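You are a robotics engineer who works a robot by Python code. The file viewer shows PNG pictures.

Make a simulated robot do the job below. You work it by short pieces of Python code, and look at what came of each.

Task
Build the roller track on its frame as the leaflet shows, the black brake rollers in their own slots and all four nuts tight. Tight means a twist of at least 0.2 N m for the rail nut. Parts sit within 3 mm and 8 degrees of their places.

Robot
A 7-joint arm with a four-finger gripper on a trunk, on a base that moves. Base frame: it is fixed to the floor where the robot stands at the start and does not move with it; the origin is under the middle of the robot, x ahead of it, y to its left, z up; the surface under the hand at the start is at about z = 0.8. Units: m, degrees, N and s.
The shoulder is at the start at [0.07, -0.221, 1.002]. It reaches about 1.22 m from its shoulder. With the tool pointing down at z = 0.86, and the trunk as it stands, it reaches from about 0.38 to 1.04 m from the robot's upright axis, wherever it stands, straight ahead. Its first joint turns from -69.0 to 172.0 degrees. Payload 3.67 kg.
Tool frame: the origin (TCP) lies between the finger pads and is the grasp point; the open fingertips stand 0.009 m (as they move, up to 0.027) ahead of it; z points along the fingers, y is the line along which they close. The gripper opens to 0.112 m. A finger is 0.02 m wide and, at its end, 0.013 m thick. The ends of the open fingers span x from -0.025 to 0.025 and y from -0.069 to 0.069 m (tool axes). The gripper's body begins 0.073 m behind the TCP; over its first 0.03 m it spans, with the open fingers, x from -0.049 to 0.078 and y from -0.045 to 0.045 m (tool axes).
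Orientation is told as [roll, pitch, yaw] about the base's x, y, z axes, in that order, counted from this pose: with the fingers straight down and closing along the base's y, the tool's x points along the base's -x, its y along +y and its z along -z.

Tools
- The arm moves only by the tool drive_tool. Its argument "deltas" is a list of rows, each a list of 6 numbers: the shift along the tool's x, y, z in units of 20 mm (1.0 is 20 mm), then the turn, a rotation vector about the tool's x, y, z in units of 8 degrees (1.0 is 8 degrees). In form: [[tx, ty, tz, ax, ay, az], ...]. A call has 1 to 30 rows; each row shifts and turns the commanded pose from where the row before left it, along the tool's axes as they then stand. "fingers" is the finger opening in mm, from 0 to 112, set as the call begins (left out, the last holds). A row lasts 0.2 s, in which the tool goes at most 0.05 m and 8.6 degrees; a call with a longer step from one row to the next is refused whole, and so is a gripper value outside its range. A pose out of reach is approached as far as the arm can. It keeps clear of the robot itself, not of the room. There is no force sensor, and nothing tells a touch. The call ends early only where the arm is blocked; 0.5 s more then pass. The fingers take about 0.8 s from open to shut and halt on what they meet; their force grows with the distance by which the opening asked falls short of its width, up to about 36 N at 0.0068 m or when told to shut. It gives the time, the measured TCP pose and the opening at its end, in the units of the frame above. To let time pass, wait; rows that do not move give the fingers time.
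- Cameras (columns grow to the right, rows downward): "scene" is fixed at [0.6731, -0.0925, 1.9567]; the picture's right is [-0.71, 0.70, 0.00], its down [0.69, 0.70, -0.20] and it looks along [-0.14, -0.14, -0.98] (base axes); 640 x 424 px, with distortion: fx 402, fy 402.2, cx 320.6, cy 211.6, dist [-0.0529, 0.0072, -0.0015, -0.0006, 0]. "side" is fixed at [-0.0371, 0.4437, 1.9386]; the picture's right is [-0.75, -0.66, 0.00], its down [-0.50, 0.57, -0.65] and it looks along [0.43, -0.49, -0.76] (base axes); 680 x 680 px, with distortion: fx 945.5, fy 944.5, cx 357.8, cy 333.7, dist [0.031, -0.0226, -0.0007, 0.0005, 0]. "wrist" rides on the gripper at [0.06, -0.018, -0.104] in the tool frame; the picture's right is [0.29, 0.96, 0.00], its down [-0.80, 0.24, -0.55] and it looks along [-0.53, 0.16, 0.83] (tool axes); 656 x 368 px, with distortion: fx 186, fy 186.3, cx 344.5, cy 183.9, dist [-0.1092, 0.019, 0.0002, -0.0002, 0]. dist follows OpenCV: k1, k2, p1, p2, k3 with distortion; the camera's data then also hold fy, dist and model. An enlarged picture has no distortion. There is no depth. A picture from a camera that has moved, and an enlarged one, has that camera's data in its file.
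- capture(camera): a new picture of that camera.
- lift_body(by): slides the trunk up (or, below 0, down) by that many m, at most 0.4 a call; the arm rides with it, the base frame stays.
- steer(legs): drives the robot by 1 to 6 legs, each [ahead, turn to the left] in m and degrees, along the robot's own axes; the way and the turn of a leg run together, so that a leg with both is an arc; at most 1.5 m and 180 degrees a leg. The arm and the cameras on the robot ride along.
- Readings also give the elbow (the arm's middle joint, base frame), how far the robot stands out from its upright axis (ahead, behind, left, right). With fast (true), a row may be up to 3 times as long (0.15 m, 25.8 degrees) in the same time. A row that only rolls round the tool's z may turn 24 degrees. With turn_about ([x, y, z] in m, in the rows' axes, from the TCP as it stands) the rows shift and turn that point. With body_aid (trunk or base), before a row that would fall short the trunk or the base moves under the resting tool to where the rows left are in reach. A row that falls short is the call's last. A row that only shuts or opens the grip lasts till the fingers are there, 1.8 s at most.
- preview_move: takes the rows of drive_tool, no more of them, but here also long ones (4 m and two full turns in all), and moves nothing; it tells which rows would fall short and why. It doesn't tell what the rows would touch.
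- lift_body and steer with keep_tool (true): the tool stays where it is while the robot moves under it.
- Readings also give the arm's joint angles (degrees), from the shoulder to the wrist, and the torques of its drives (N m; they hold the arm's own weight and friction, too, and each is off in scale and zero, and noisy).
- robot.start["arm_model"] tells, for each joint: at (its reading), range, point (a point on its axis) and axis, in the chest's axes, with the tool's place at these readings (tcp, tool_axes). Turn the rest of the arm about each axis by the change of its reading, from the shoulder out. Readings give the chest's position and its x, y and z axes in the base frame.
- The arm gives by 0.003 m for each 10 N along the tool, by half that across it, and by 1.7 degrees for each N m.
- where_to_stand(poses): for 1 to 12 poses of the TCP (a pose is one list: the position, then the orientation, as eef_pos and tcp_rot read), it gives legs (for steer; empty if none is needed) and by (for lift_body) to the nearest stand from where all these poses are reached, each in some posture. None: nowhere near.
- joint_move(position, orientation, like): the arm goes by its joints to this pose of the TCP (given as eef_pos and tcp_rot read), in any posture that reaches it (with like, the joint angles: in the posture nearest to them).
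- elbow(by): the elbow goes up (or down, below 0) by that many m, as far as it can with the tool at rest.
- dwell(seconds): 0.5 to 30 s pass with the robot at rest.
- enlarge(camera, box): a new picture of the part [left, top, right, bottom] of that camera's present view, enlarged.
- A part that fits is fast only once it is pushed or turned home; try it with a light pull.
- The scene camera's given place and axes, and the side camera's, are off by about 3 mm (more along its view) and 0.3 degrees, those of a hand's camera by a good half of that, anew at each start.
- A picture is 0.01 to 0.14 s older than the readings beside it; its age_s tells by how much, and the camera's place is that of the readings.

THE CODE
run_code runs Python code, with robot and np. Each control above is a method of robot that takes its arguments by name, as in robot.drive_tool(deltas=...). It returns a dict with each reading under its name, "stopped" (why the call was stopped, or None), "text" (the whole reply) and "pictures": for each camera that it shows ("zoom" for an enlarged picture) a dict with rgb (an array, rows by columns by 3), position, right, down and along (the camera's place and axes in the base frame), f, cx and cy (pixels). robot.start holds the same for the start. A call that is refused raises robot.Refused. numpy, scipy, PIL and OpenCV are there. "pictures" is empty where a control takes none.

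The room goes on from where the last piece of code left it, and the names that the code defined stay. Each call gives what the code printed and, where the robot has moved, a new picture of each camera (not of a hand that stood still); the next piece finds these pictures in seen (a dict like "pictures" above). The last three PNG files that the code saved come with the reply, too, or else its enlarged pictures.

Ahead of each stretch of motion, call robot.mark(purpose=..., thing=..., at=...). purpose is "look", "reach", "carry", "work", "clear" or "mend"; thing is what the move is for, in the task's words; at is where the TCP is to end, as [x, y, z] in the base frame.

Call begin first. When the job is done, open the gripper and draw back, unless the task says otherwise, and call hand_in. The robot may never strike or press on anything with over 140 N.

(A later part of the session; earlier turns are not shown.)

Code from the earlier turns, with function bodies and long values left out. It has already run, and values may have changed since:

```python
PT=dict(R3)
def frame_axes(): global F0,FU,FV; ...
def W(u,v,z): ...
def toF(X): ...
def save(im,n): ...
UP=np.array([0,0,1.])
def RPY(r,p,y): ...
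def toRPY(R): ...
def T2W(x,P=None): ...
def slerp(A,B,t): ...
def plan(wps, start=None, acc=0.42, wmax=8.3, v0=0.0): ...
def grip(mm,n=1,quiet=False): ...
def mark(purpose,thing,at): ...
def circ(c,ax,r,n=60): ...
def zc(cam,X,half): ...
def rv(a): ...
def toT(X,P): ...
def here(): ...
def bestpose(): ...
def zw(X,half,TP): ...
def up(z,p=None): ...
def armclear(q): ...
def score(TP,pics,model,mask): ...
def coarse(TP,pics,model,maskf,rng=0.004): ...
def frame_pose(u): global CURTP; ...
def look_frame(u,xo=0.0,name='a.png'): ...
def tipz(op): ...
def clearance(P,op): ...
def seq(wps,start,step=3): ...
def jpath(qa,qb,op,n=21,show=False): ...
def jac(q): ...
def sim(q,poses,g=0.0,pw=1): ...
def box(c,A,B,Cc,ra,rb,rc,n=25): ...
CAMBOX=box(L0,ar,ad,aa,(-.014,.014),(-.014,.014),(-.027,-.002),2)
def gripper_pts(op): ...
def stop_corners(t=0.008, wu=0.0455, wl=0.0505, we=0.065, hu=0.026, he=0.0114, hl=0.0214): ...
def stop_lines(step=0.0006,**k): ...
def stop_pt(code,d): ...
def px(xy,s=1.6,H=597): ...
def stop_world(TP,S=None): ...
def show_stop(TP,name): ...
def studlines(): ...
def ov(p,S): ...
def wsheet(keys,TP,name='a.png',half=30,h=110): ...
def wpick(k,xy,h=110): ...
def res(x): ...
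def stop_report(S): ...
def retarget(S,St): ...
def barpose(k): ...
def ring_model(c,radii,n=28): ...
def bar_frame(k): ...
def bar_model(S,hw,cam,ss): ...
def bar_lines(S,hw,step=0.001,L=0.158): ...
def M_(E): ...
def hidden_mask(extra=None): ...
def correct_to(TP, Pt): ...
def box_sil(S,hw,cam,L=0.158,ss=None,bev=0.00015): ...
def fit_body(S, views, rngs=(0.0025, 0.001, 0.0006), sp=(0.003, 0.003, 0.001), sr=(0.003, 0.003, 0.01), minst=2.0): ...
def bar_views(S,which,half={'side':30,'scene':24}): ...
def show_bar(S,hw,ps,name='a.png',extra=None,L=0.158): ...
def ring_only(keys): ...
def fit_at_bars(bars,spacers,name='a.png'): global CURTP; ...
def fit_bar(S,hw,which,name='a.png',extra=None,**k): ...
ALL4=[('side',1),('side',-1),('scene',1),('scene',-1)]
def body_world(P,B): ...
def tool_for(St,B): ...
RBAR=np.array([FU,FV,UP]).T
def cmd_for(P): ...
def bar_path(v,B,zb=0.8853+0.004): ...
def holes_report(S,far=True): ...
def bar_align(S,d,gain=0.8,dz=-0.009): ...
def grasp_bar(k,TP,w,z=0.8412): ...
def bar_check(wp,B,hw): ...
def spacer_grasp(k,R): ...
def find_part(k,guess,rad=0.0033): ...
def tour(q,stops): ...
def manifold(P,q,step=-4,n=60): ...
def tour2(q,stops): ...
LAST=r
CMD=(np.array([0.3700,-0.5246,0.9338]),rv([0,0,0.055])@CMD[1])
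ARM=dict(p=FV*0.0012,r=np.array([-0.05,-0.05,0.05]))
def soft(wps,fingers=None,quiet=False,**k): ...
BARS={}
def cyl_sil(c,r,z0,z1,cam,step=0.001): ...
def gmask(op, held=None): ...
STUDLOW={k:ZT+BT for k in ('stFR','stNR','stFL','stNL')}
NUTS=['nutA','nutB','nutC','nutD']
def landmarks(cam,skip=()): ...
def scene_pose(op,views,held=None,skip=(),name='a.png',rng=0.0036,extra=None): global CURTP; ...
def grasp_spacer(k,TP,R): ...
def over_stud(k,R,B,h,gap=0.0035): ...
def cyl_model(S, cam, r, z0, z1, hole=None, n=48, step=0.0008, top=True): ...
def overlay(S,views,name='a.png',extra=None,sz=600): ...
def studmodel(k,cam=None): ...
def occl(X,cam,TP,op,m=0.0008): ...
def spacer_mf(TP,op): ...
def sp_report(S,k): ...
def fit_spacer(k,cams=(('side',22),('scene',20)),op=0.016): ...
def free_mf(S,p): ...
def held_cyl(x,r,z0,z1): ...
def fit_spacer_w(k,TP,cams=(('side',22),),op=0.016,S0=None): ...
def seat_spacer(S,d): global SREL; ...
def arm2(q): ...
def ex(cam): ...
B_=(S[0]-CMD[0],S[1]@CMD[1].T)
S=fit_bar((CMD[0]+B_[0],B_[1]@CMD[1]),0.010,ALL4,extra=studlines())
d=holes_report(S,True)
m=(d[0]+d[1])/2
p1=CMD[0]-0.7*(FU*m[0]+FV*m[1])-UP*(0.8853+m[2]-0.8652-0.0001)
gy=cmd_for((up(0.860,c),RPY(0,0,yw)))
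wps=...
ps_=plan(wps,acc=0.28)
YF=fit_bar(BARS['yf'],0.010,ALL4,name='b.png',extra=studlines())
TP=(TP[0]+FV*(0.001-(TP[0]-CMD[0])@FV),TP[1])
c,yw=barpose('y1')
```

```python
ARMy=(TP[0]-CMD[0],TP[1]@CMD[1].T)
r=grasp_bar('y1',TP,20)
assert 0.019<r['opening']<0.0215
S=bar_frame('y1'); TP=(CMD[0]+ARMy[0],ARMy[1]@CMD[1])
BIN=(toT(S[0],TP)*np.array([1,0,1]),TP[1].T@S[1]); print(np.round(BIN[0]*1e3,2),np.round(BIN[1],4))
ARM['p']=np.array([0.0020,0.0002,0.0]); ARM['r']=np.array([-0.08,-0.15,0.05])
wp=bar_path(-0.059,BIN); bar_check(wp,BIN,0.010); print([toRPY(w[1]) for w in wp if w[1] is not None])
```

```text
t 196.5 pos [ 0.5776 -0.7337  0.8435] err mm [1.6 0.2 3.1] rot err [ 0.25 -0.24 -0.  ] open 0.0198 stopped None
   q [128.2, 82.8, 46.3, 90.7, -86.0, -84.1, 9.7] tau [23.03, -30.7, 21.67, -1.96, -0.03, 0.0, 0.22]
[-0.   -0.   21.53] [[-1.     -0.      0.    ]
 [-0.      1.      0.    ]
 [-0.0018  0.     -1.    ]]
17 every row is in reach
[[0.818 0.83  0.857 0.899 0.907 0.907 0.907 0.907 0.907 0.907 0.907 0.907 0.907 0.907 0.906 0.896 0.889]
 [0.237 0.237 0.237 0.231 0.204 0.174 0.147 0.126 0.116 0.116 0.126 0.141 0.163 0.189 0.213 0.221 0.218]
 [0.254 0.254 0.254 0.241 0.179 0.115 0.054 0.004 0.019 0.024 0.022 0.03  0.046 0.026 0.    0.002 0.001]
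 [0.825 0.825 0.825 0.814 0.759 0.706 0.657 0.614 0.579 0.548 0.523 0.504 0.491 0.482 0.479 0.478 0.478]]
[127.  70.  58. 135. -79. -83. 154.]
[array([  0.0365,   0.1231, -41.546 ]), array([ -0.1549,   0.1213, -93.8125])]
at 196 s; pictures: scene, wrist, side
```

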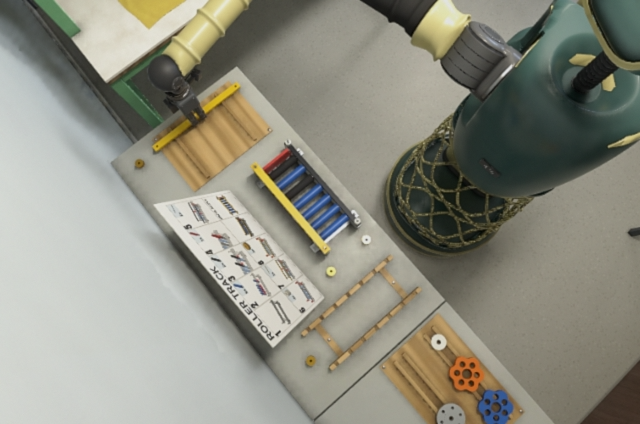

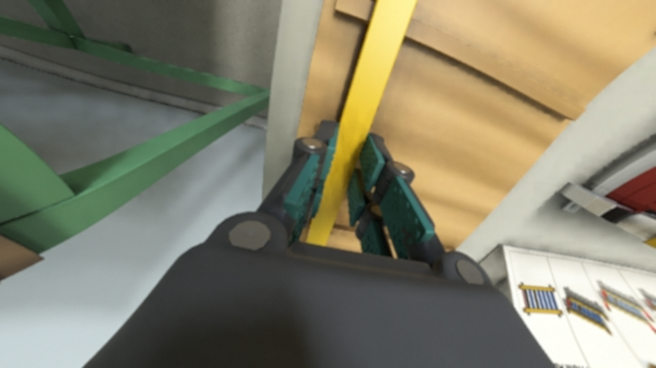

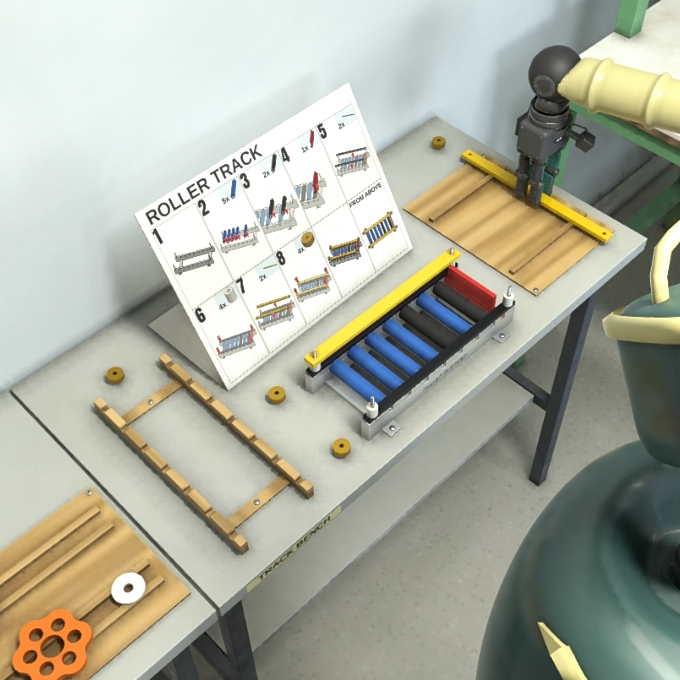

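```python
S=fit_bar(bar_frame('y1'),0.010,ALL4,name='b.png')
PT['y1f']=T2W([.15,0,0],S); PT['y1n']=T2W([-.15,0,0],S)
TP2=fit_at_bars(['y1'],[]); print(np.round(toT(S[0],TP2)*1e3,2), np.round(TP2[1].T@S[1],4))
```

```text
body fit n 216 med 0.204 shift [0.04 2.33 1.4 ] turn [-0.2  -0.04  0.06] sd [0.08 0.12 0.15] [0.17 0.05 0.04]
cam-pose minus cmd mm [1.58 2.48 1.94] rot [ 0.17 -0.18  0.01]  reading minus cam [ 0.06 -2.26  1.15]
edgefit n 25 med 0.058 minus cmd: frame mm [-1.07  0.61  0.81] rot [ 0.15 -0.15  0.01]
[-0.38 -0.22 20.16] [[-1.      0.0015 -0.0013]
 [ 0.0015  1.      0.0086]
 [-0.0005  0.0086 -1.    ]]
at 196 s; pictures: b.png, a.png
```

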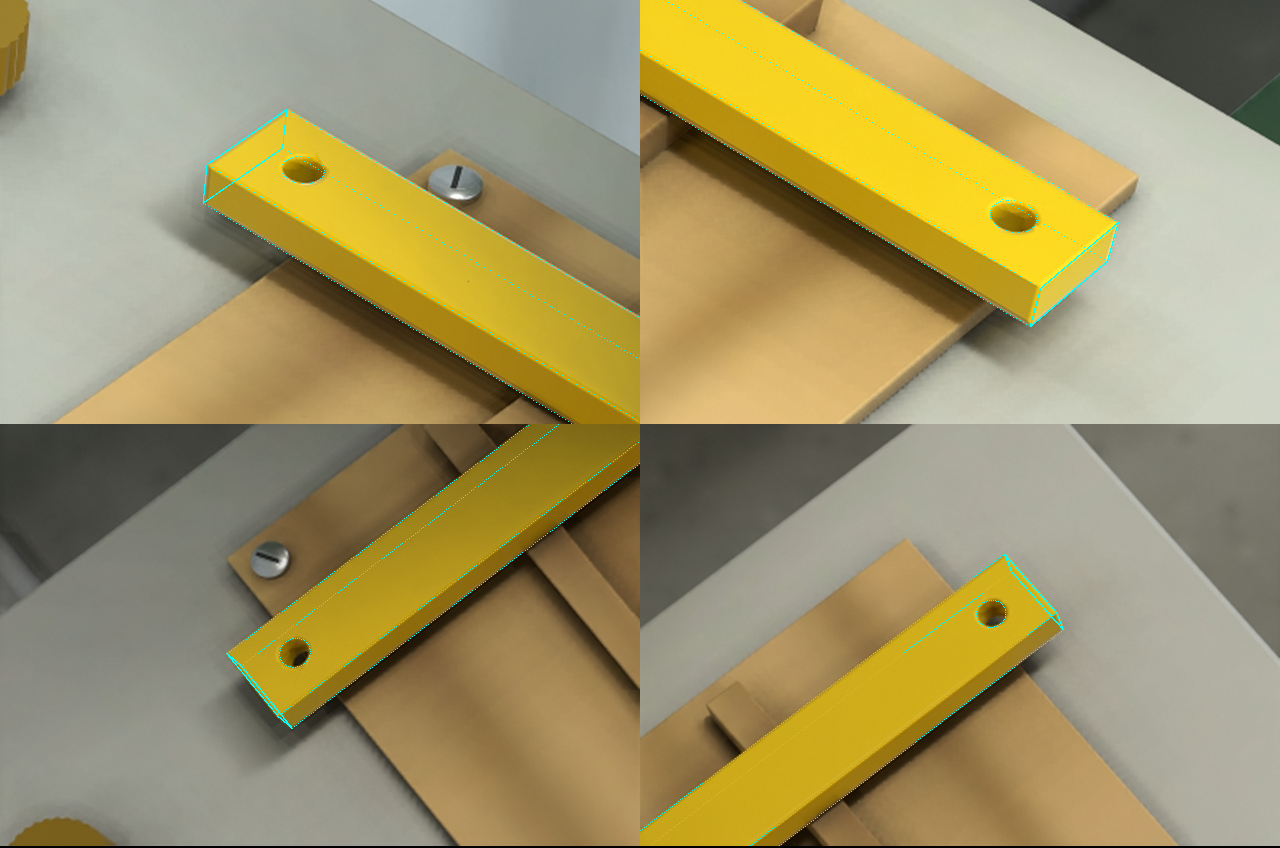

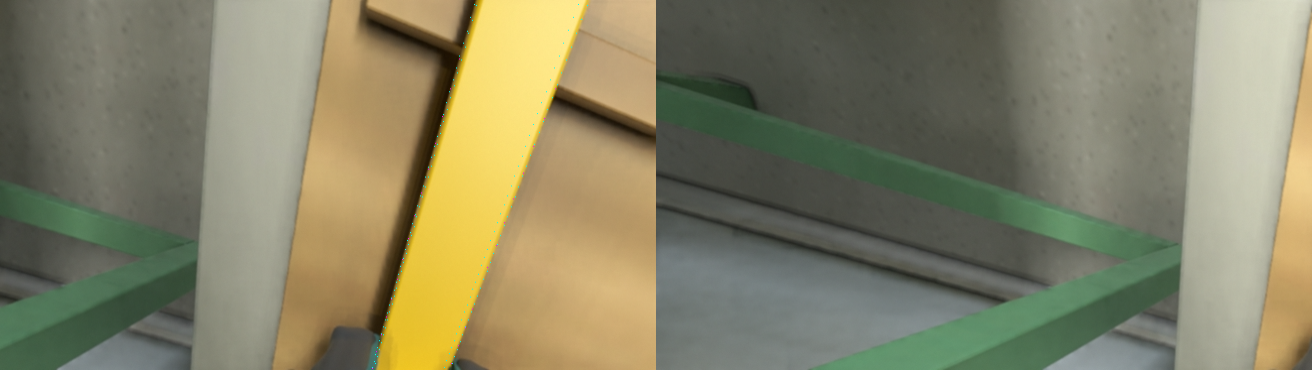

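```python
BIN=(np.array([0,0,0.021]),BIN[1])
wp=bar_path(-0.059,BIN); mark('carry','yellow bar',wp[-1][0]-UP*0.024)
r=soft(wp)
```

```text
t 201.0 pos [ 0.4547 -0.3121  0.917 ] err mm [ 1.2 -0.6 -1.3] rot err [ 0.06 -0.26  0.41] open 0.0198 stopped None
   q [132.7, 69.7, 50.2, 134.4, -79.5, -81.2, 152.3] tau [22.39, -20.66, 17.79, -3.88, -0.19, 0.07, 0.18]
at 201 s; pictures: scene, wrist, side
```

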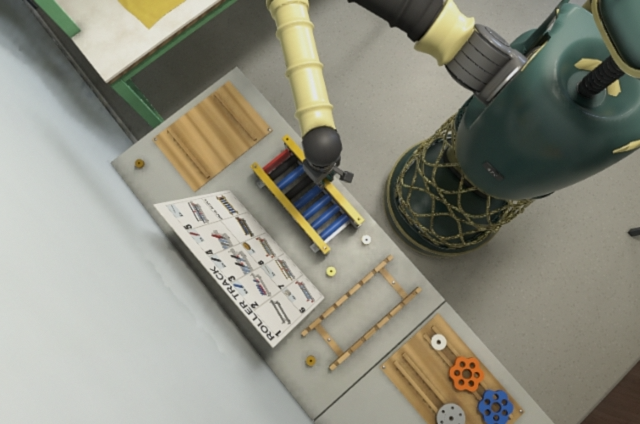

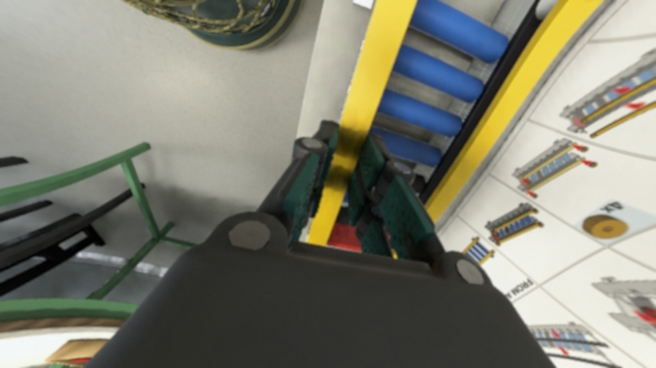

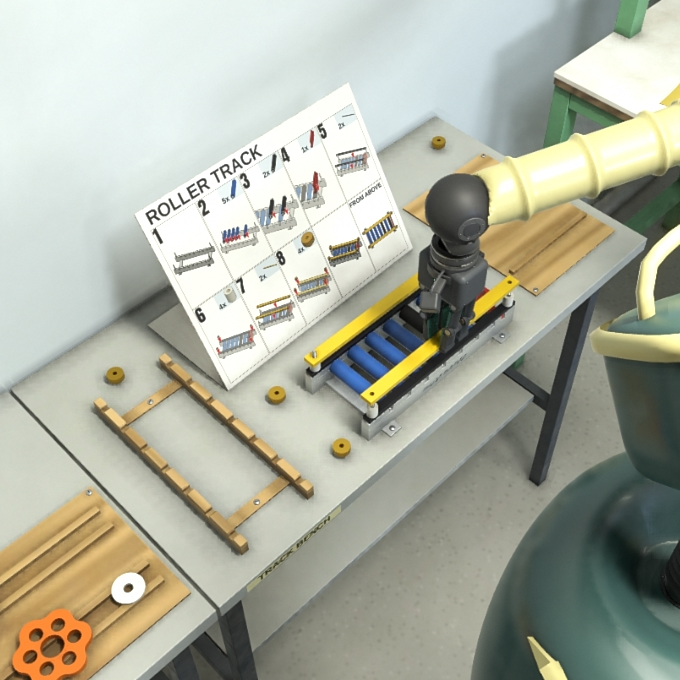

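```python
S0=body_world((CMD[0]+ARM['p'],rv(ARM['r'])@CMD[1]),BIN)
S=fit_bar(S0,0.010,ALL4,extra=studlines()); d=holes_report(S,False)
```

```text
body fit n 216 med 0.167 shift [-1.63  0.7  -2.07] turn [0.08 0.19 0.24] sd [0.08 0.04 0.11] [0.17 0.04 0.02]
stNR hole minus stud mm (u,v,z) [-1.84  1.45  1.72]
stNL hole minus stud mm (u,v,z) [-1.48  0.19  2.17]
at 201 s; pictures: a.png
```

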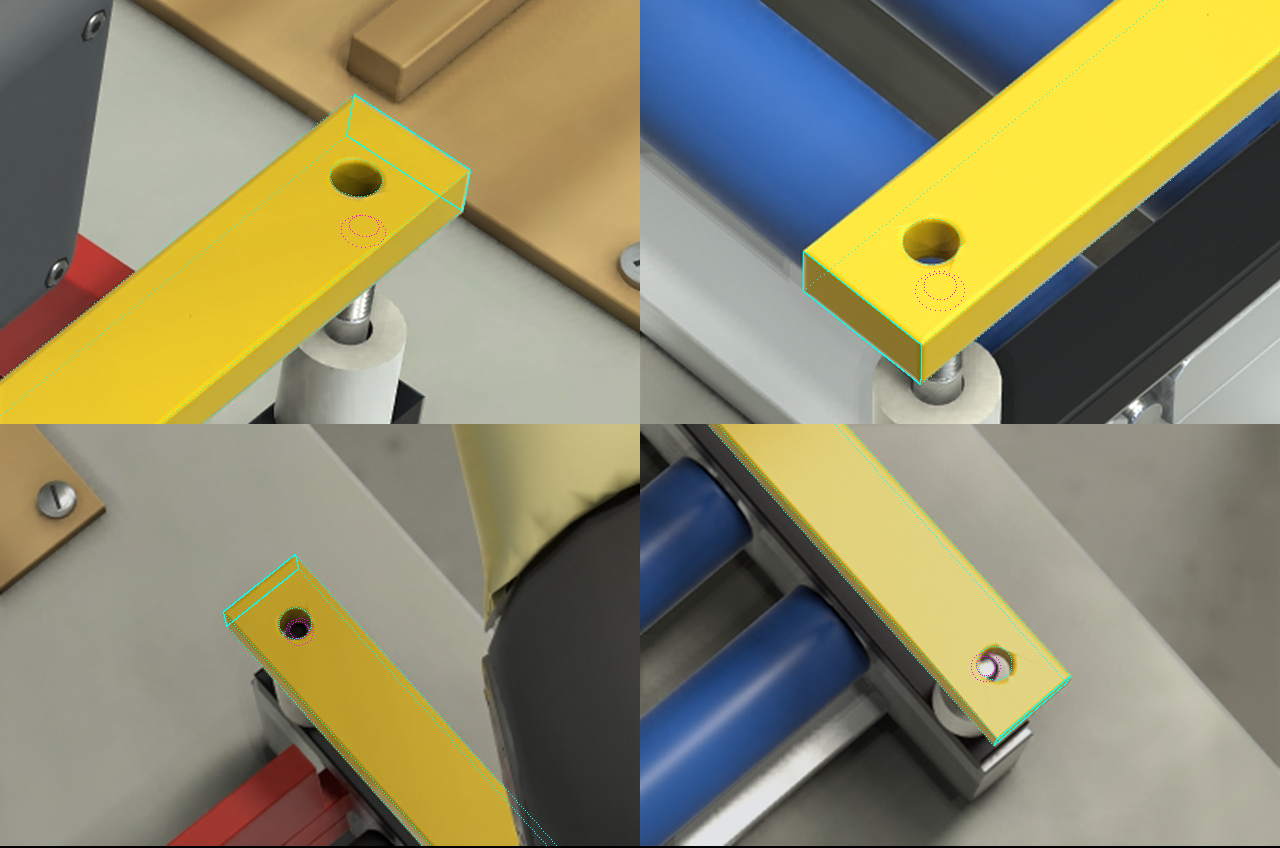

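```python
B_=(S[0]-CMD[0],S[1]@CMD[1].T)
wp=bar_align(S,d,gain=0.85,dz=-0.007); wp[0]=(up(CMD[0][2]-0.0001,wp[0][0]),wp[0][1],0.0004,0.0012)
r=soft(wp)
```

```text
t 202.8 pos [ 0.4528 -0.3134  0.912 ] err mm [ 0.1 -0.5  0.7] rot err [ 0.23 -0.37  0.22] open 0.0198 stopped None
   q [132.5, 70.1, 49.6, 134.6, -80.3, -80.8, 152.6] tau [22.59, -20.54, 17.59, -3.46, 0.14, -0.09, 0.25]
at 203 s; pictures: scene, wrist, side
```

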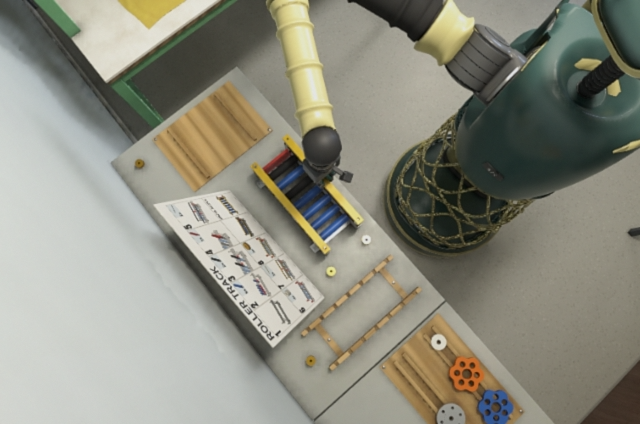

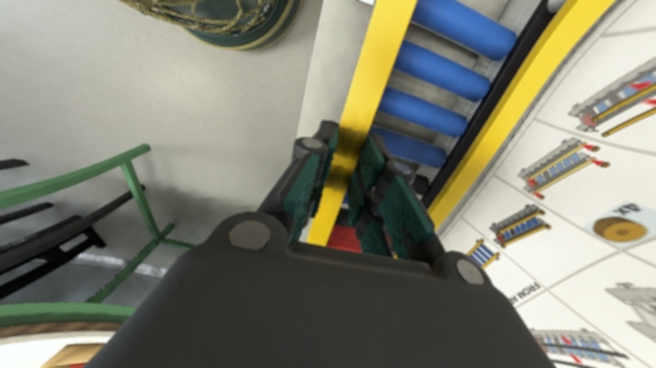

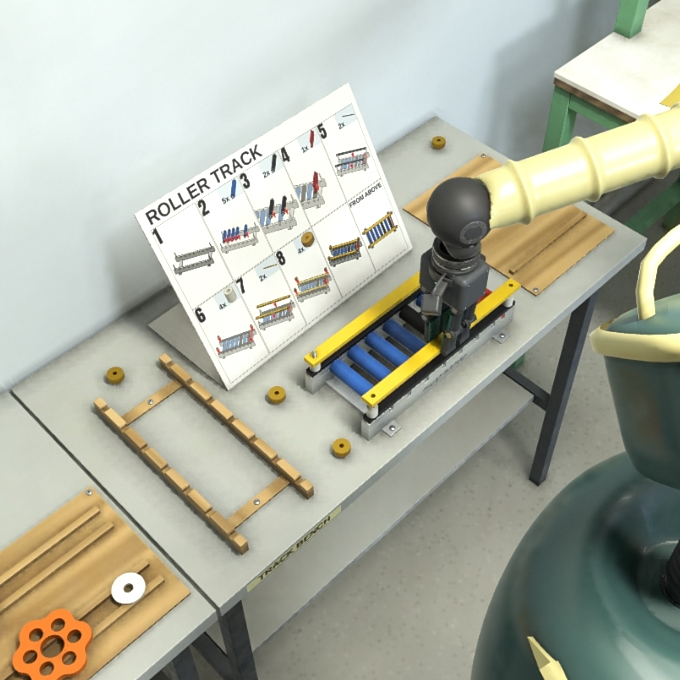

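```python
S=fit_bar((CMD[0]+B_[0],B_[1]@CMD[1]),0.010,ALL4,extra=studlines()); d=holes_report(S,False)
```

```text
body fit n 216 med 0.123 shift [ 0.63 -0.51  0.45] turn [ 0.08  0.22 -0.51] sd [0.08 0.04 0.1 ] [0.17 0.04 0.02]
stNR hole minus stud mm (u,v,z) [ 0.17 -0.55 -4.94]
stNL hole minus stud mm (u,v,z) [ 0.54 -0.19 -4.27]
at 203 s; pictures: a.png
```

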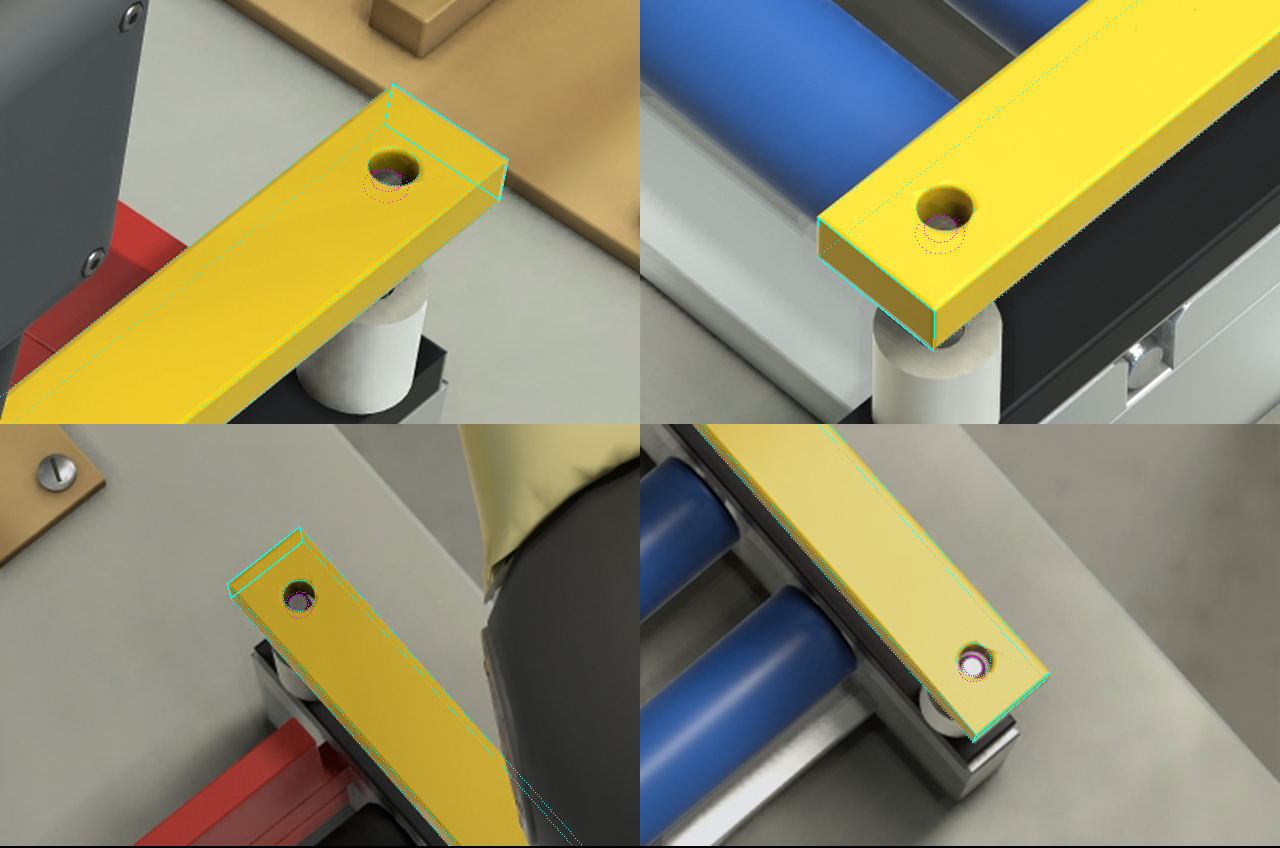

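```python
NR_=0.0129; NH=0.016
def nut_mf(TP=None,op=0.024,HH=0.011):
    def mf(S,p):
        M=M_(cyl_model(S,p['position'],NR_,-HH,0,0.0033,n=60))
        if TP is None: return M
        ok=~occl(T2W(M[0],S),p['position'],TP,op); return [m[ok] for m in M]
    return mf
Sbar,dbar=S,d
for HH in (0.009,0.010,0.011,0.012):
    V=[(zc(cam,PT['nutC']-UP*.005,18),nut_mf(HH=HH)) for cam in ('side','scene')]
    S_=fit_body((PT['nutC'],np.eye(3)),V,sp=(.003,.003,.003),sr=(.001,.001,1e-4),rngs=(0.001,0.0006))
V=[(zc(cam,PT['nutC']-UP*.005,18),nut_mf(HH=0.010)) for cam in ('side','scene')]
overlay((PT['nutC'],np.eye(3)),V,'a.png',extra=circ(PT['nutC']-UP*NH,UP,0.007,30),sz=700)
print({k:np.round(toF(PT[k]),4) for k in NUTS}); print(np.round(CAMBOX,3))
def obst_pts():
    X=[]
    for v in (-0.059,0.059):
        X+=[W(u,v+dv,z) for u in np.arange(-.164,.1641,.004) for dv in (-.01,0,.01) for z in (0.81,0.825,0.84,0.8652,0.8732)]
        for u in (-.15,.15): X+=[W(u,v,z) for z in (0.88,0.8853)]
    for k in ONSTUD: X+=list(circ(up(0.8892,PT[k]),UP,.013,16))+list(circ(up(0.879,PT[k]),UP,.013,16))
    return np.array(X)
ONSTUD=[]
def hand_gap(P,op,X):
    t=tipz(op); Q=toT(X,P); B=[([-.025,s0,t-.047],[.025,s1,t]) for s0,s1 in ((op/2,op/2+.014),(-op/2-.014,-op/2))]+[([-.027,s0,-.075],[.027,s1,t-.036]) for s0,s1 in ((op/2-.004,op/2+.023),(-op/2-.023,-op/2+.004))]+[([-.049,-.045,-.2],[.078,.045,-.073]),(CAMBOX.min(0),CAMBOX.max(0))]
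    return min(np.linalg.norm(np.maximum(0,np.maximum(np.array(lo)-Q,Q-np.array(hi))),axis=1).min() for lo,hi in B)
def nut_grasp(k,R): return PT[k]-R@np.array([0,0,0.018]),R
for yaw in (-3.8,20,45,66,86.2,106,132): print(yaw,[round(hand_gap(nut_grasp(k,RPY(0,0,yaw)),0.036,obst_pts()),4) for k in ('nutC','nutB')],clearance(nut_grasp('nutB',RPY(0,0,yaw)),0.036))
```

```text
body fit n 310 med 0.100 shift [-0.06  0.12 -0.07] turn [0.   0.01 0.  ] sd [0.04 0.04 0.09] [0.06 0.06 0.01]
body fit n 318 med 0.105 shift [-0.07  0.12  0.06] turn [0.   0.01 0.  ] sd [0.04 0.04 0.09] [0.06 0.06 0.01]
body fit n 320 med 0.112 shift [-0.08  0.12  0.08] turn [0.   0.01 0.  ] sd [0.04 0.04 0.09] [0.06 0.06 0.01]
body fit n 326 med 0.113 shift [-0.09  0.13  0.04] turn [0.   0.01 0.  ] sd [0.04 0.04 0.09] [0.06 0.06 0.01]
{'nutA': array([0.4091, 0.3133, 0.8152]), 'nutB': array([-0.2066,  0.0835,  0.8152]), 'nutC': array([-0.2039, -0.0515,  0.8152]), 'nutD': array([-0.3544,  0.283 ,  0.8152])}
[[ 0.082 -0.039 -0.119]
 [ 0.068 -0.035 -0.098]
 [ 0.059 -0.032 -0.134]
 [ 0.046 -0.028 -0.113]
 [ 0.09  -0.012 -0.119]
 [ 0.076 -0.008 -0.098]
 [ 0.067 -0.005 -0.134]
 [ 0.054 -0.001 -0.113]
 [ 0.082 -0.039 -0.119]
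 [ 0.059 -0.032 -0.134]
 [ 0.068 -0.035 -0.098]
 [ 0.046 -0.028 -0.113]
 [ 0.09  -0.012 -0.119]
 [ 0.067 -0.005 -0.134]
 [ 0.076 -0.008 -0.098]
 [ 0.054 -0.001 -0.113]
 [ 0.082 -0.039 -0.119]
 [ 0.09  -0.012 -0.119]
 [ 0.068 -0.035 -0.098]
 [ 0.076 -0.008 -0.098]
 [ 0.059 -0.032 -0.134]
 [ 0.067 -0.005 -0.134]
 [ 0.046 -0.028 -0.113]
 [ 0.054 -0.001 -0.113]]
-3.8 [np.float64(0.0), np.float64(0.0016)] low 0.806 leaf 0.040 wall 0.246
20 [np.float64(0.0), np.float64(0.0034)] low 0.806 leaf 0.030 wall 0.235
45 [np.float64(0.0014), np.float64(0.0146)] low 0.806 leaf 0.026 wall 0.231
66 [np.float64(0.0096), np.float64(0.0209)] low 0.806 leaf 0.028 wall 0.238
86.2 [np.float64(0.0129), np.float64(0.0156)] low 0.806 leaf 0.034 wall 0.246
106 [np.float64(0.0047), np.float64(0.0048)] low 0.806 leaf 0.028 wall 0.233
132 [np.float64(0.0), np.float64(0.0)] low 0.806 leaf 0.026 wall 0.212
at 203 s; pictures: a.png
```

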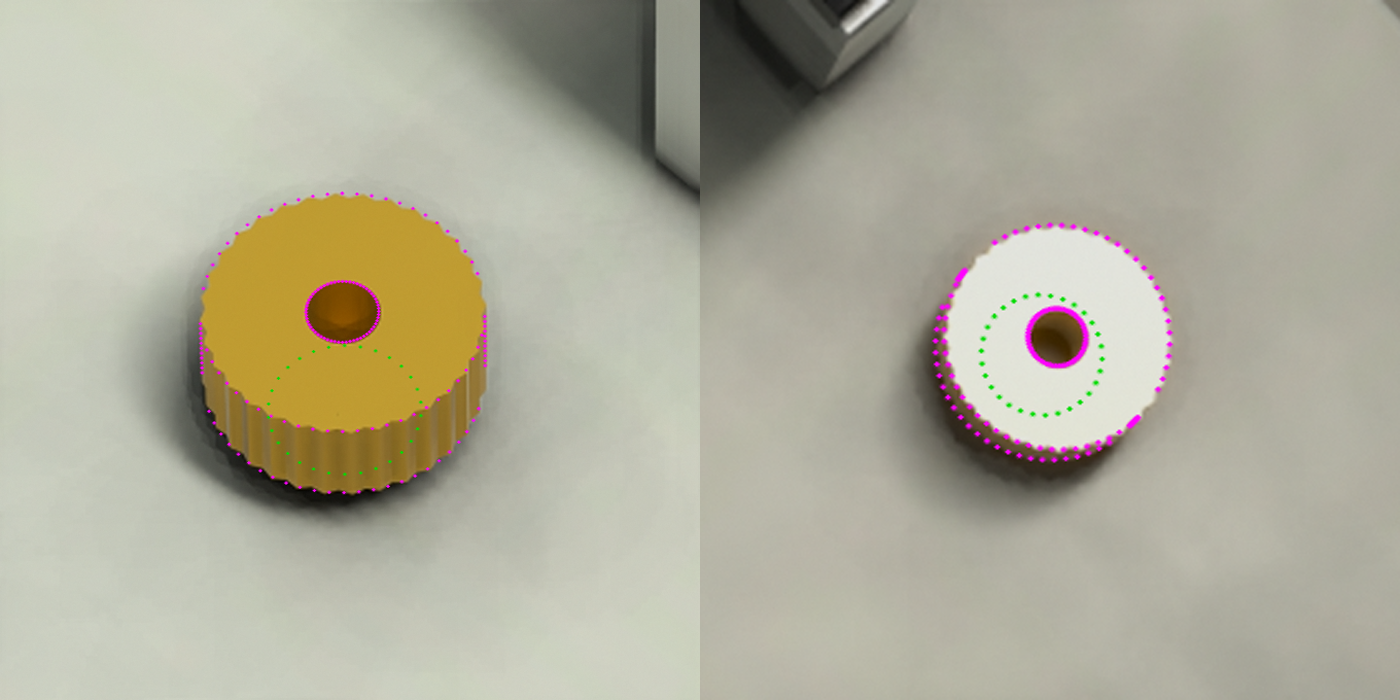

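```python
m=(dbar[0]+dbar[1])/2
p1=CMD[0]-0.7*(FU*m[0]+FV*m[1])-UP*(0.8853+m[2]-0.8652-0.0001)
soft([(up(CMD[0][2]-0.003,p1),None,0.002,0.004),(p1+UP*0.003,None,0.002,0.006),(p1,None,0,0.003)])
BARS['yn']=(W(0,-0.059,0.8734),RBAR); STUDLOW['stNR']=STUDLOW['stNL']=0.8732
ARM['p']=np.array([0.0012,-0.0002,-0.0008]); ARM['r']=np.array([0.0,-0.05,0.05])
RN=RPY(0,0,82.0); g=cmd_for(nut_grasp('nutC',RN)); pre=g[0]+UP*0.022
wps=[(CMD[0]+UP*0.020,None,(0.004,0.02),0.014),(W(-0.06,-0.058,0.935),RPY(0,0,-40),0.03,0.045),(W(-0.14,-0.055,0.937),RPY(0,0,22),0.03,0.045),(up(0.925,pre)-FU*0.002,g[1],(0.02,0.02),0.04),(pre+UP*0.012,None,0.005,0.018),(pre,None,0,0.008)]
ps_=plan(wps,acc=0.28); Q=sim(LAST['joint angles'],ps_,0.03,3); OB=obst_pts()
print(len(ps_),[round(hand_gap(P,0.036,OB),3) for P in ps_]); print(np.round(Q[-1]))
assert min(hand_gap(P,0.036,OB) for P in ps_[2:])>0.006
mark('clear','yellow bar',CMD[0]+UP*0.035)
grip(36,quiet=True)
mark('reach','nut',g[0])
r=soft(wps)
```

```text
t 203.9 pos [ 0.4527 -0.3125  0.8997] err mm [-0.3  0.2  3.8] rot err [-0.19 -0.54  0.22] open 0.0198 stopped None
   q [131.7, 69.9, 48.7, 134.8, -81.8, -79.7, 153.1] tau [18.39, -20.49, 14.06, -1.81, 0.62, 0.13, 0.3]
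29 [np.float64(0.006), np.float64(0.015), np.float64(0.017), np.float64(0.02), np.float64(0.023), np.float64(0.026), np.float64(0.028), np.float64(0.031), np.float64(0.033), np.float64(0.034), np.float64(0.035), np.float64(0.036), np.float64(0.03), np.float64(0.026), np.float64(0.024), np.float64(0.024), np.float64(0.025), np.float64(0.027), np.float64(0.026), np.float64(0.023), np.float64(0.02), np.float64(0.022), np.float64(0.027), np.float64(0.025), np.float64(0.02), np.float64(0.018), np.float64(0.016), np.float64(0.014), np.float64(0.014)]
[117.  41.  60. 131. -82. -69.   1.]
t 210.9 pos [ 0.4745 -0.1087  0.8551] err mm [-0.6 -0.6 -0.9] rot err [-0.04 -0.35 -0.05] open 0.0364 stopped None
   q [113.0, 43.9, 64.1, 131.6, -84.0, -72.3, 1.2] tau [34.92, -6.36, 17.51, -2.52, -0.23, 0.12, 0.15]
at 211 s; pictures: scene, wrist, side
```

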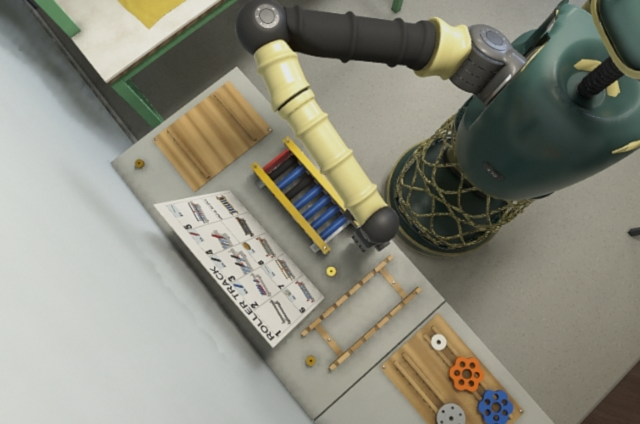

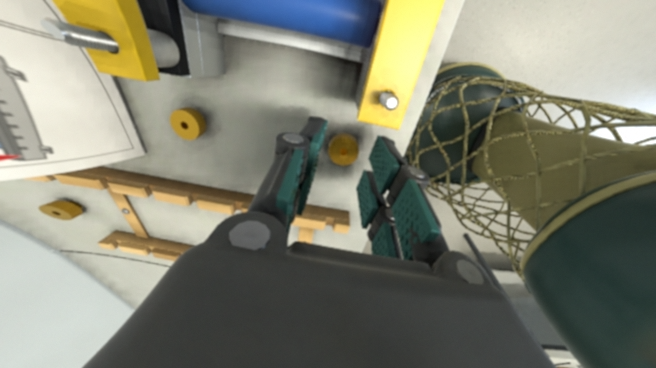

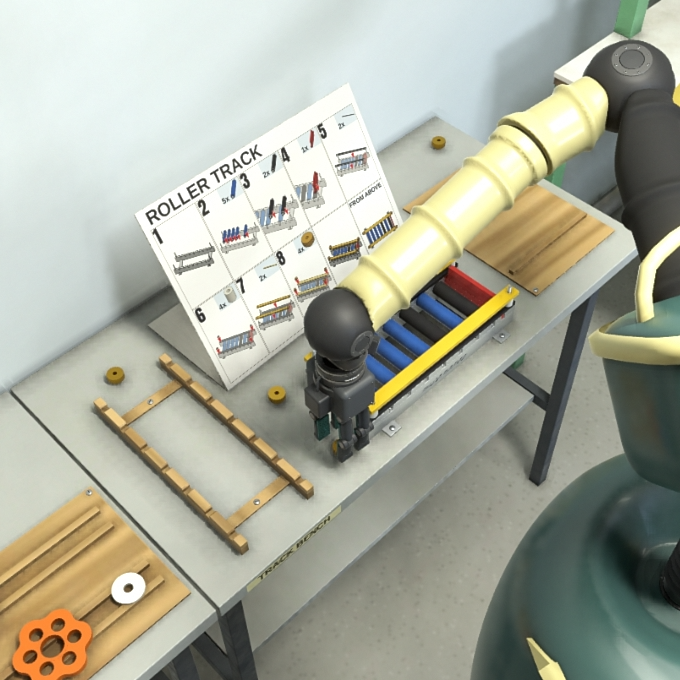

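```python
YN=fit_bar(BARS['yn'],0.010,[('side',1),('scene',1),('side',-1),('scene',-1)],name='b.png',extra=studlines(),sp=(.003,.003,.004),sr=(.003,.02,.01),rngs=(0.004,0.002,0.001,0.0006)); holes_report(YN,False)
here(); TPb=bestpose()
save(np.hstack([zw(W(-0.15,-0.059,0.873),50,TPb)['rgb'],zw(W(-0.15,0.059,0.87),75,TPb)['rgb']]),'a.png')
save(zc('side',W(0.15,-0.059,0.865),22)['rgb'],'c.png')
```

```text
body fit n 158 med 0.122 shift [ 0.29 -0.06 -0.67] turn [ 0.05 -0.22  0.01] sd [0.1  0.05 0.12] [0.17 0.04 0.02]
stNR hole minus stud mm (u,v,z) [  0.16   0.09 -19.97]
stNL hole minus stud mm (u,v,z) [  0.51   0.01 -21.15]
cam-pose minus cmd mm [ 0.32  0.87 -1.28] rot [-0.06 -0.24 -0.12]  reading minus cam [-0.95 -1.47  0.4 ]
at 211 s; pictures: b.png, a.png, c.png
```

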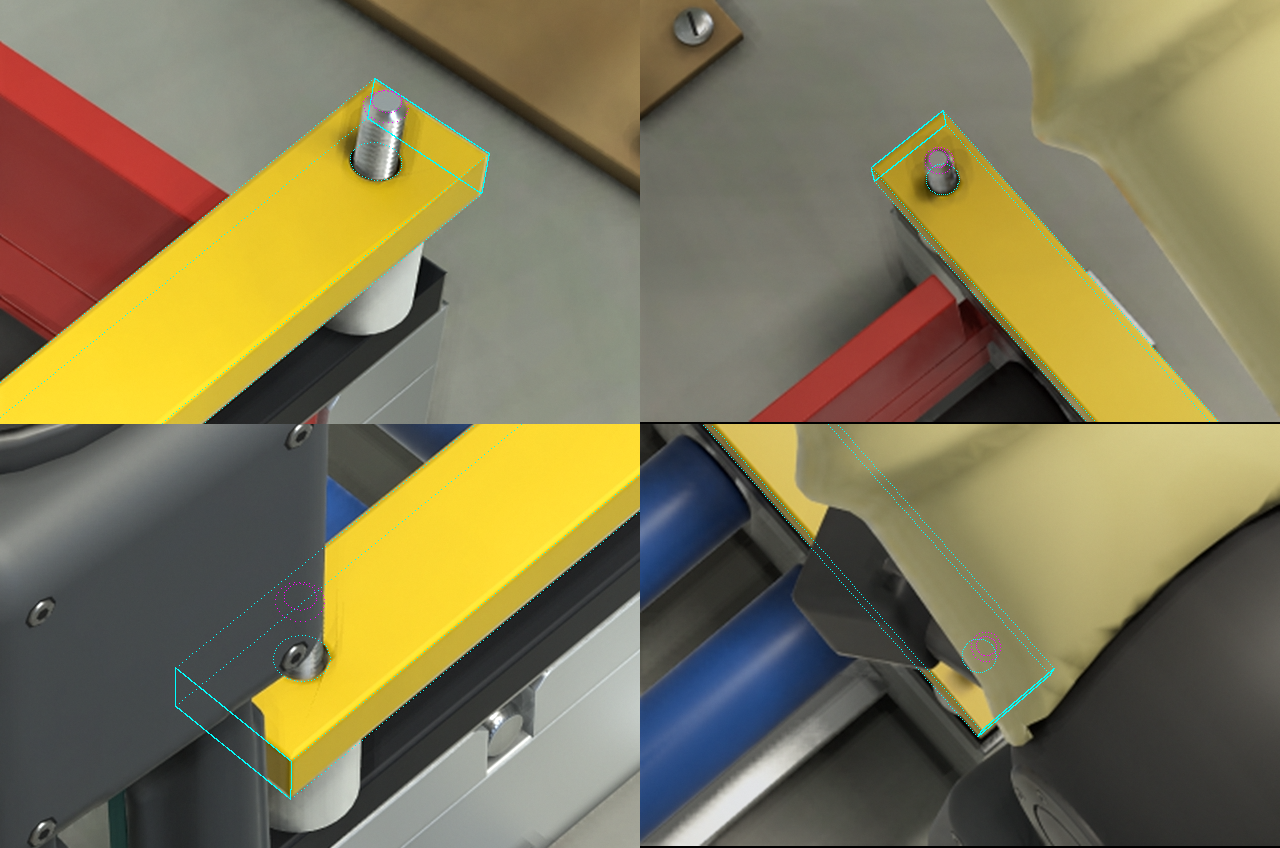

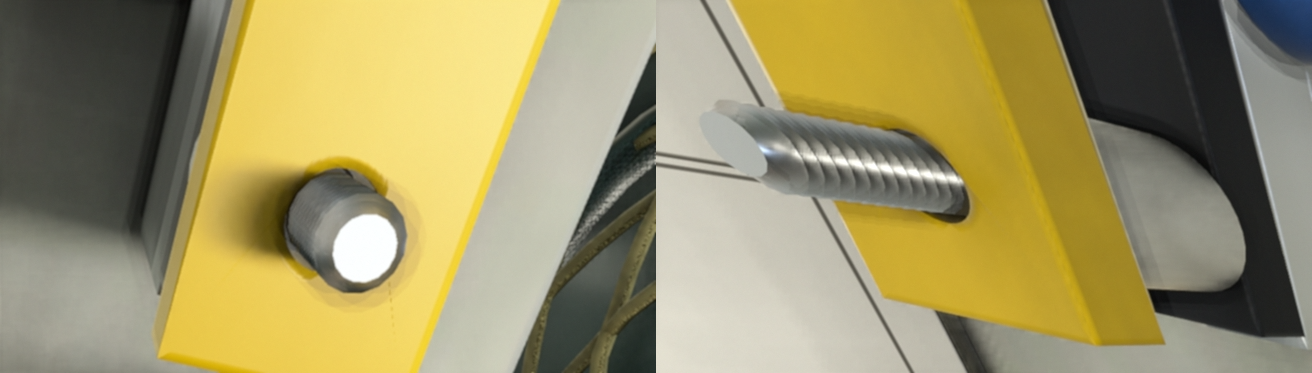

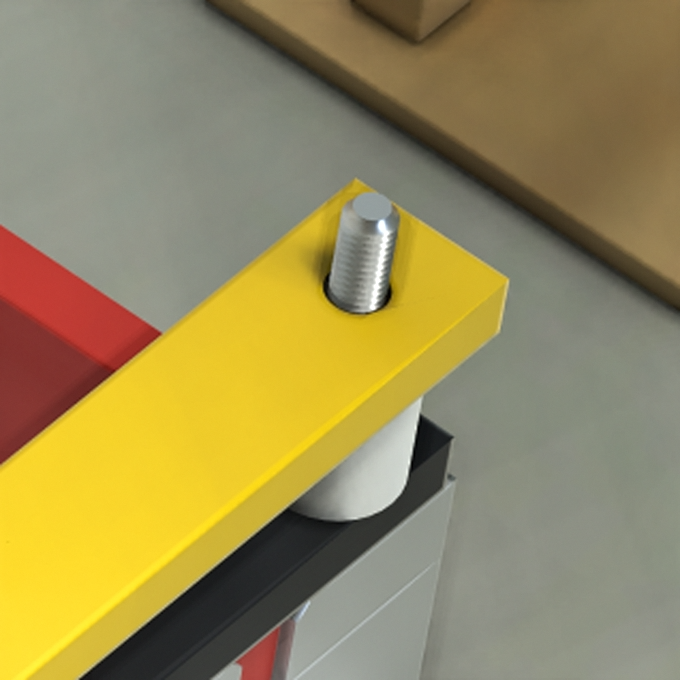

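```python
BARS['yn']=(W(0.0003,-0.059,0.8732),RBAR)
def nut_extra(keys):
    def ex(cam):
        E=[]
        for k in keys: E+=[(x+PT[k],n,t) for x,n,t in cyl_model((PT[k],np.eye(3)),cam,NR_-0.0001,-0.010,0,None,n=60)]
        return E
    return ex
TP=scene_pose(0.036,[(PT['nutC'],45),(PT['nutB'],45),(W(-0.15,-0.059,0.875),55),(W(-0.15,0.059,0.875),70)],extra=nut_extra(['nutC','nutB']))
print('target minus now mm (u,v,z)',[round(float((nut_grasp('nutC',RN)[0]-TP[0])@a*1e3),2) for a in (FU,FV,UP)])
```

```text
cam-pose minus cmd mm [ 0.32  0.87 -1.28] rot [-0.06 -0.24 -0.12]  reading minus cam [-0.95 -1.47  0.4 ]
edgefit n 364 med 0.116 minus cmd: frame mm [ 1.04  1.28 -1.18] rot [-0.02 -0.26 -0.11]
target minus now mm (u,v,z) [-0.92, -0.07, -21.62]
at 211 s; pictures: a.png
```

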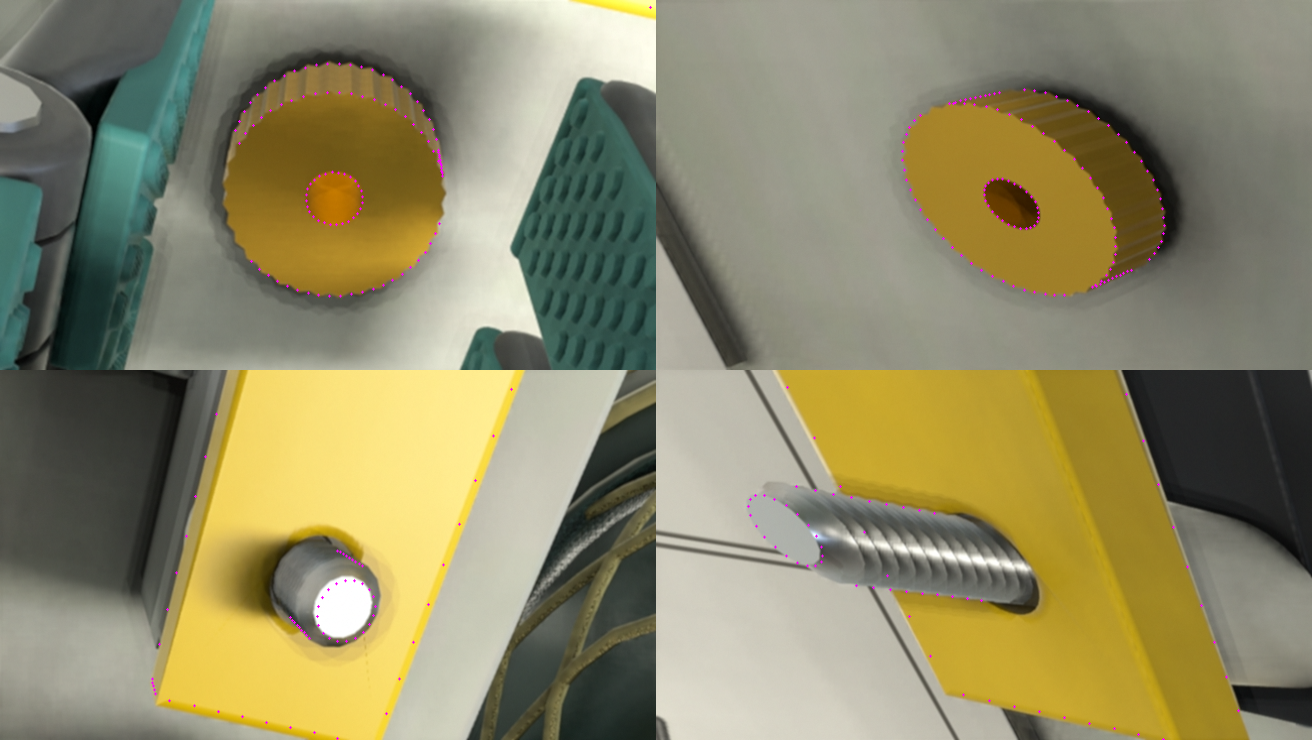

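```python
def grasp_nut(k,TP,R):
    g=correct_to(TP,nut_grasp(k,R)); mark('reach','nut',g[0])
    soft([(g[0]+UP*0.013,g[1],0.003,0.007),(g[0],None,0,0.006)],quiet=True); return grip(17)
r=grasp_nut('nutC',TP,RN)
assert 0.021<r['opening']<0.027
NUTS.remove('nutC')
NREL=PT['nutC']-CMD[0]; OPN=r['opening']
Rp=rv([0,0,50.0])@CMD[1]
tgt=PT['stNL']+UP*(0.004+NH)-NREL
mark('carry','nut',tgt-UP*0.006)
wps=[(CMD[0]+UP*0.045,None,(0.01,0.02),0.02),(up(tgt[2]+0.012,CMD[0])+FU*0.004,slerp(CMD[1],Rp,0.4),0.02,0.025),(tgt+UP*0.010,Rp,(0.015,0.008),0.025),(tgt,None,0,0.007)]
ps_=plan(wps,acc=0.28); print(len(ps_),[round(float(hand_gap(P,0.024,OB)),3) for P in ps_])
r=soft(wps)
```

```text
t 212.9 pos [ 0.4738 -0.1071  0.8343] err mm [-1.3  0.1 -0.1] rot err [-0.53 -0.29  0.29] open 0.0231 stopped None
   q [111.1, 43.3, 63.3, 131.4, -86.1, -71.6, 1.6] tau [34.42, -6.77, 17.32, -2.22, -0.11, 0.17, 0.2]
12 [0.014, 0.014, 0.017, 0.015, 0.017, 0.026, 0.025, 0.023, 0.023, 0.023, 0.021, 0.017]
t 215.7 pos [ 0.4626 -0.1605  0.9237] err mm [-1.4 -0.2 -0.8] rot err [-0.15  0.05  0.19] open 0.0231 stopped None
   q [116.1, 52.5, 69.9, 133.4, -77.6, -80.7, -55.3] tau [30.23, -9.96, 17.42, -4.74, -0.17, 0.15, 0.17]
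at 216 s; pictures: scene, wrist, side
```

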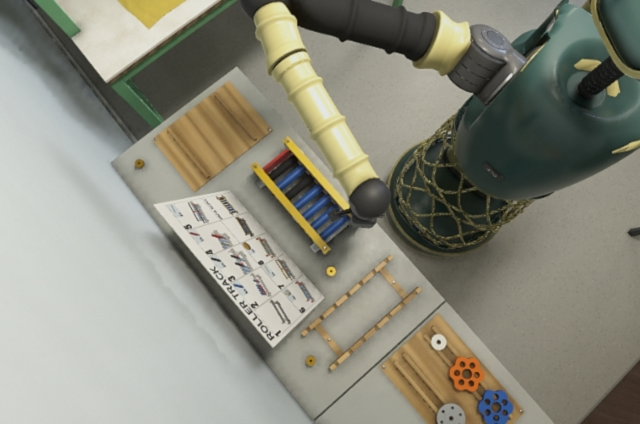

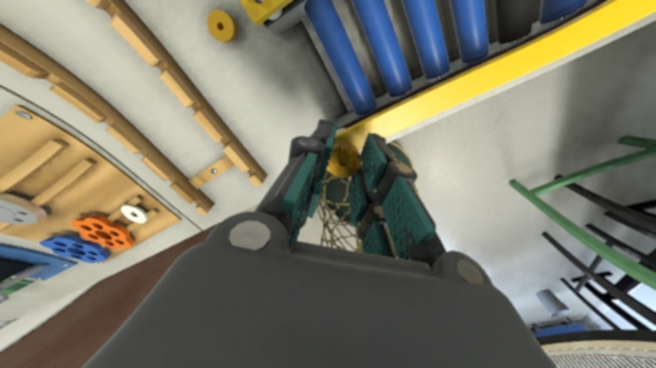

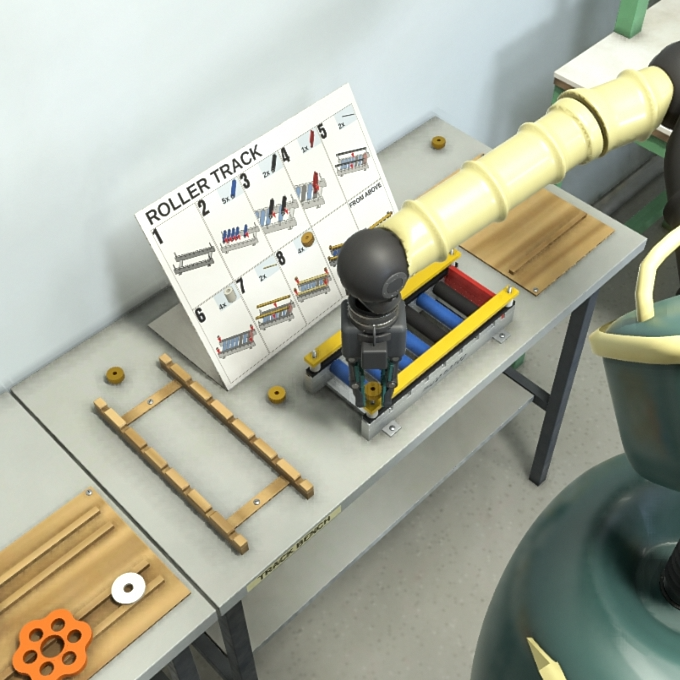

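```python
TP=scene_pose(0.023,[(PT['nutB'],45),(W(-0.15,0.059,0.872),50),(W(-0.11,-0.059,0.873),55),(W(-0.03,-0.059,0.873),70)],held=held_cyl(0,0.014,0.017,0.035),name='b.png',extra=nut_extra(['nutB']))
def fit_nut(k,TP,cams=(('side',22),),op=0.023,S0=None,wr=True,name='a.png',sp=(.003,.003,.002),rngs=(0.0025,0.001,0.0006),sr=0.01):
    S0=S0 or (CMD[0]+NREL,np.eye(3)); c=S0[0]-UP*0.008
    mf=nut_mf(TP,op,0.010); V=[(zc(cam,c,h),mf) for cam,h in cams]+([(zw(c,55,TP),mf)] if wr else [])
    S=fit_body(S0,V,rngs=rngs,sp=sp,sr=(sr,sr,1e-4)); overlay(S,V,name,extra=studmodel(k),sz=700)
    d=T2W([0,0,-NH],S)-PT[k]; print('nut bottom minus stud tip (u,v,z) mm',np.round([d@a*1e3 for a in (FU,FV,UP)],2),'axis',np.round(S[1][:,2],4),'top z %.4f'%S[0][2],'in tool',np.round(toT(S[0],TP)*1e3,2)); return S,d
S,d=fit_nut('stNL',TP); print(LAST['text'])
```

```text
cam-pose minus cmd mm [-0.54  0.12 -0.42] rot [-0.22  0.23  0.06]  reading minus cam [-0.89 -0.31 -0.36]
edgefit n 418 med 0.112 minus cmd: frame mm [ 1.42  1.05 -1.01] rot [-0.07  0.09  0.11]
body fit n 247 med 0.094 shift [-0.18 -0.06  0.07] turn [-0.03  0.29  0.  ] sd [0.04 0.04 0.06] [0.4  0.42 0.01]
nut bottom minus stud tip (u,v,z) mm [ 0.09 -0.26  4.07] axis [0.0051 0.0004 1.    ] top z 0.9054 in tool [-0.17 -0.38 18.11]
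clock: 215.7
eef_pos: [0.4626, -0.1605, 0.9237]
tcp_rot: [0.4, 0.1, 132.3]
opening: 0.0231
joint angles: [116.1, 52.5, 69.9, 133.4, -77.6, -80.7, -55.3]
joint torques: [30.23, -9.96, 17.42, -4.74, -0.17, 0.15, 0.17]
elbow: [0.3238, -0.6162, 1.2216]
joints allow a turn about the tool's z of: [230.0, -120.0]
trunk travel left (down, up): [-0.529, 0.311]
robot x, y, heading: [-0.0563, -0.0022, -0.1]
stands out: [0.604, 0.28, 0.3, 0.701]
chest position: [-0.0606, -0.001, 1.0803]
chest axes: [[1.0, 0.0002, -0.0001], [-0.0002, 1.0, 0.0005], [0.0001, -0.0005, 1.0]]
at 216 s; pictures: b.png, a.png
```

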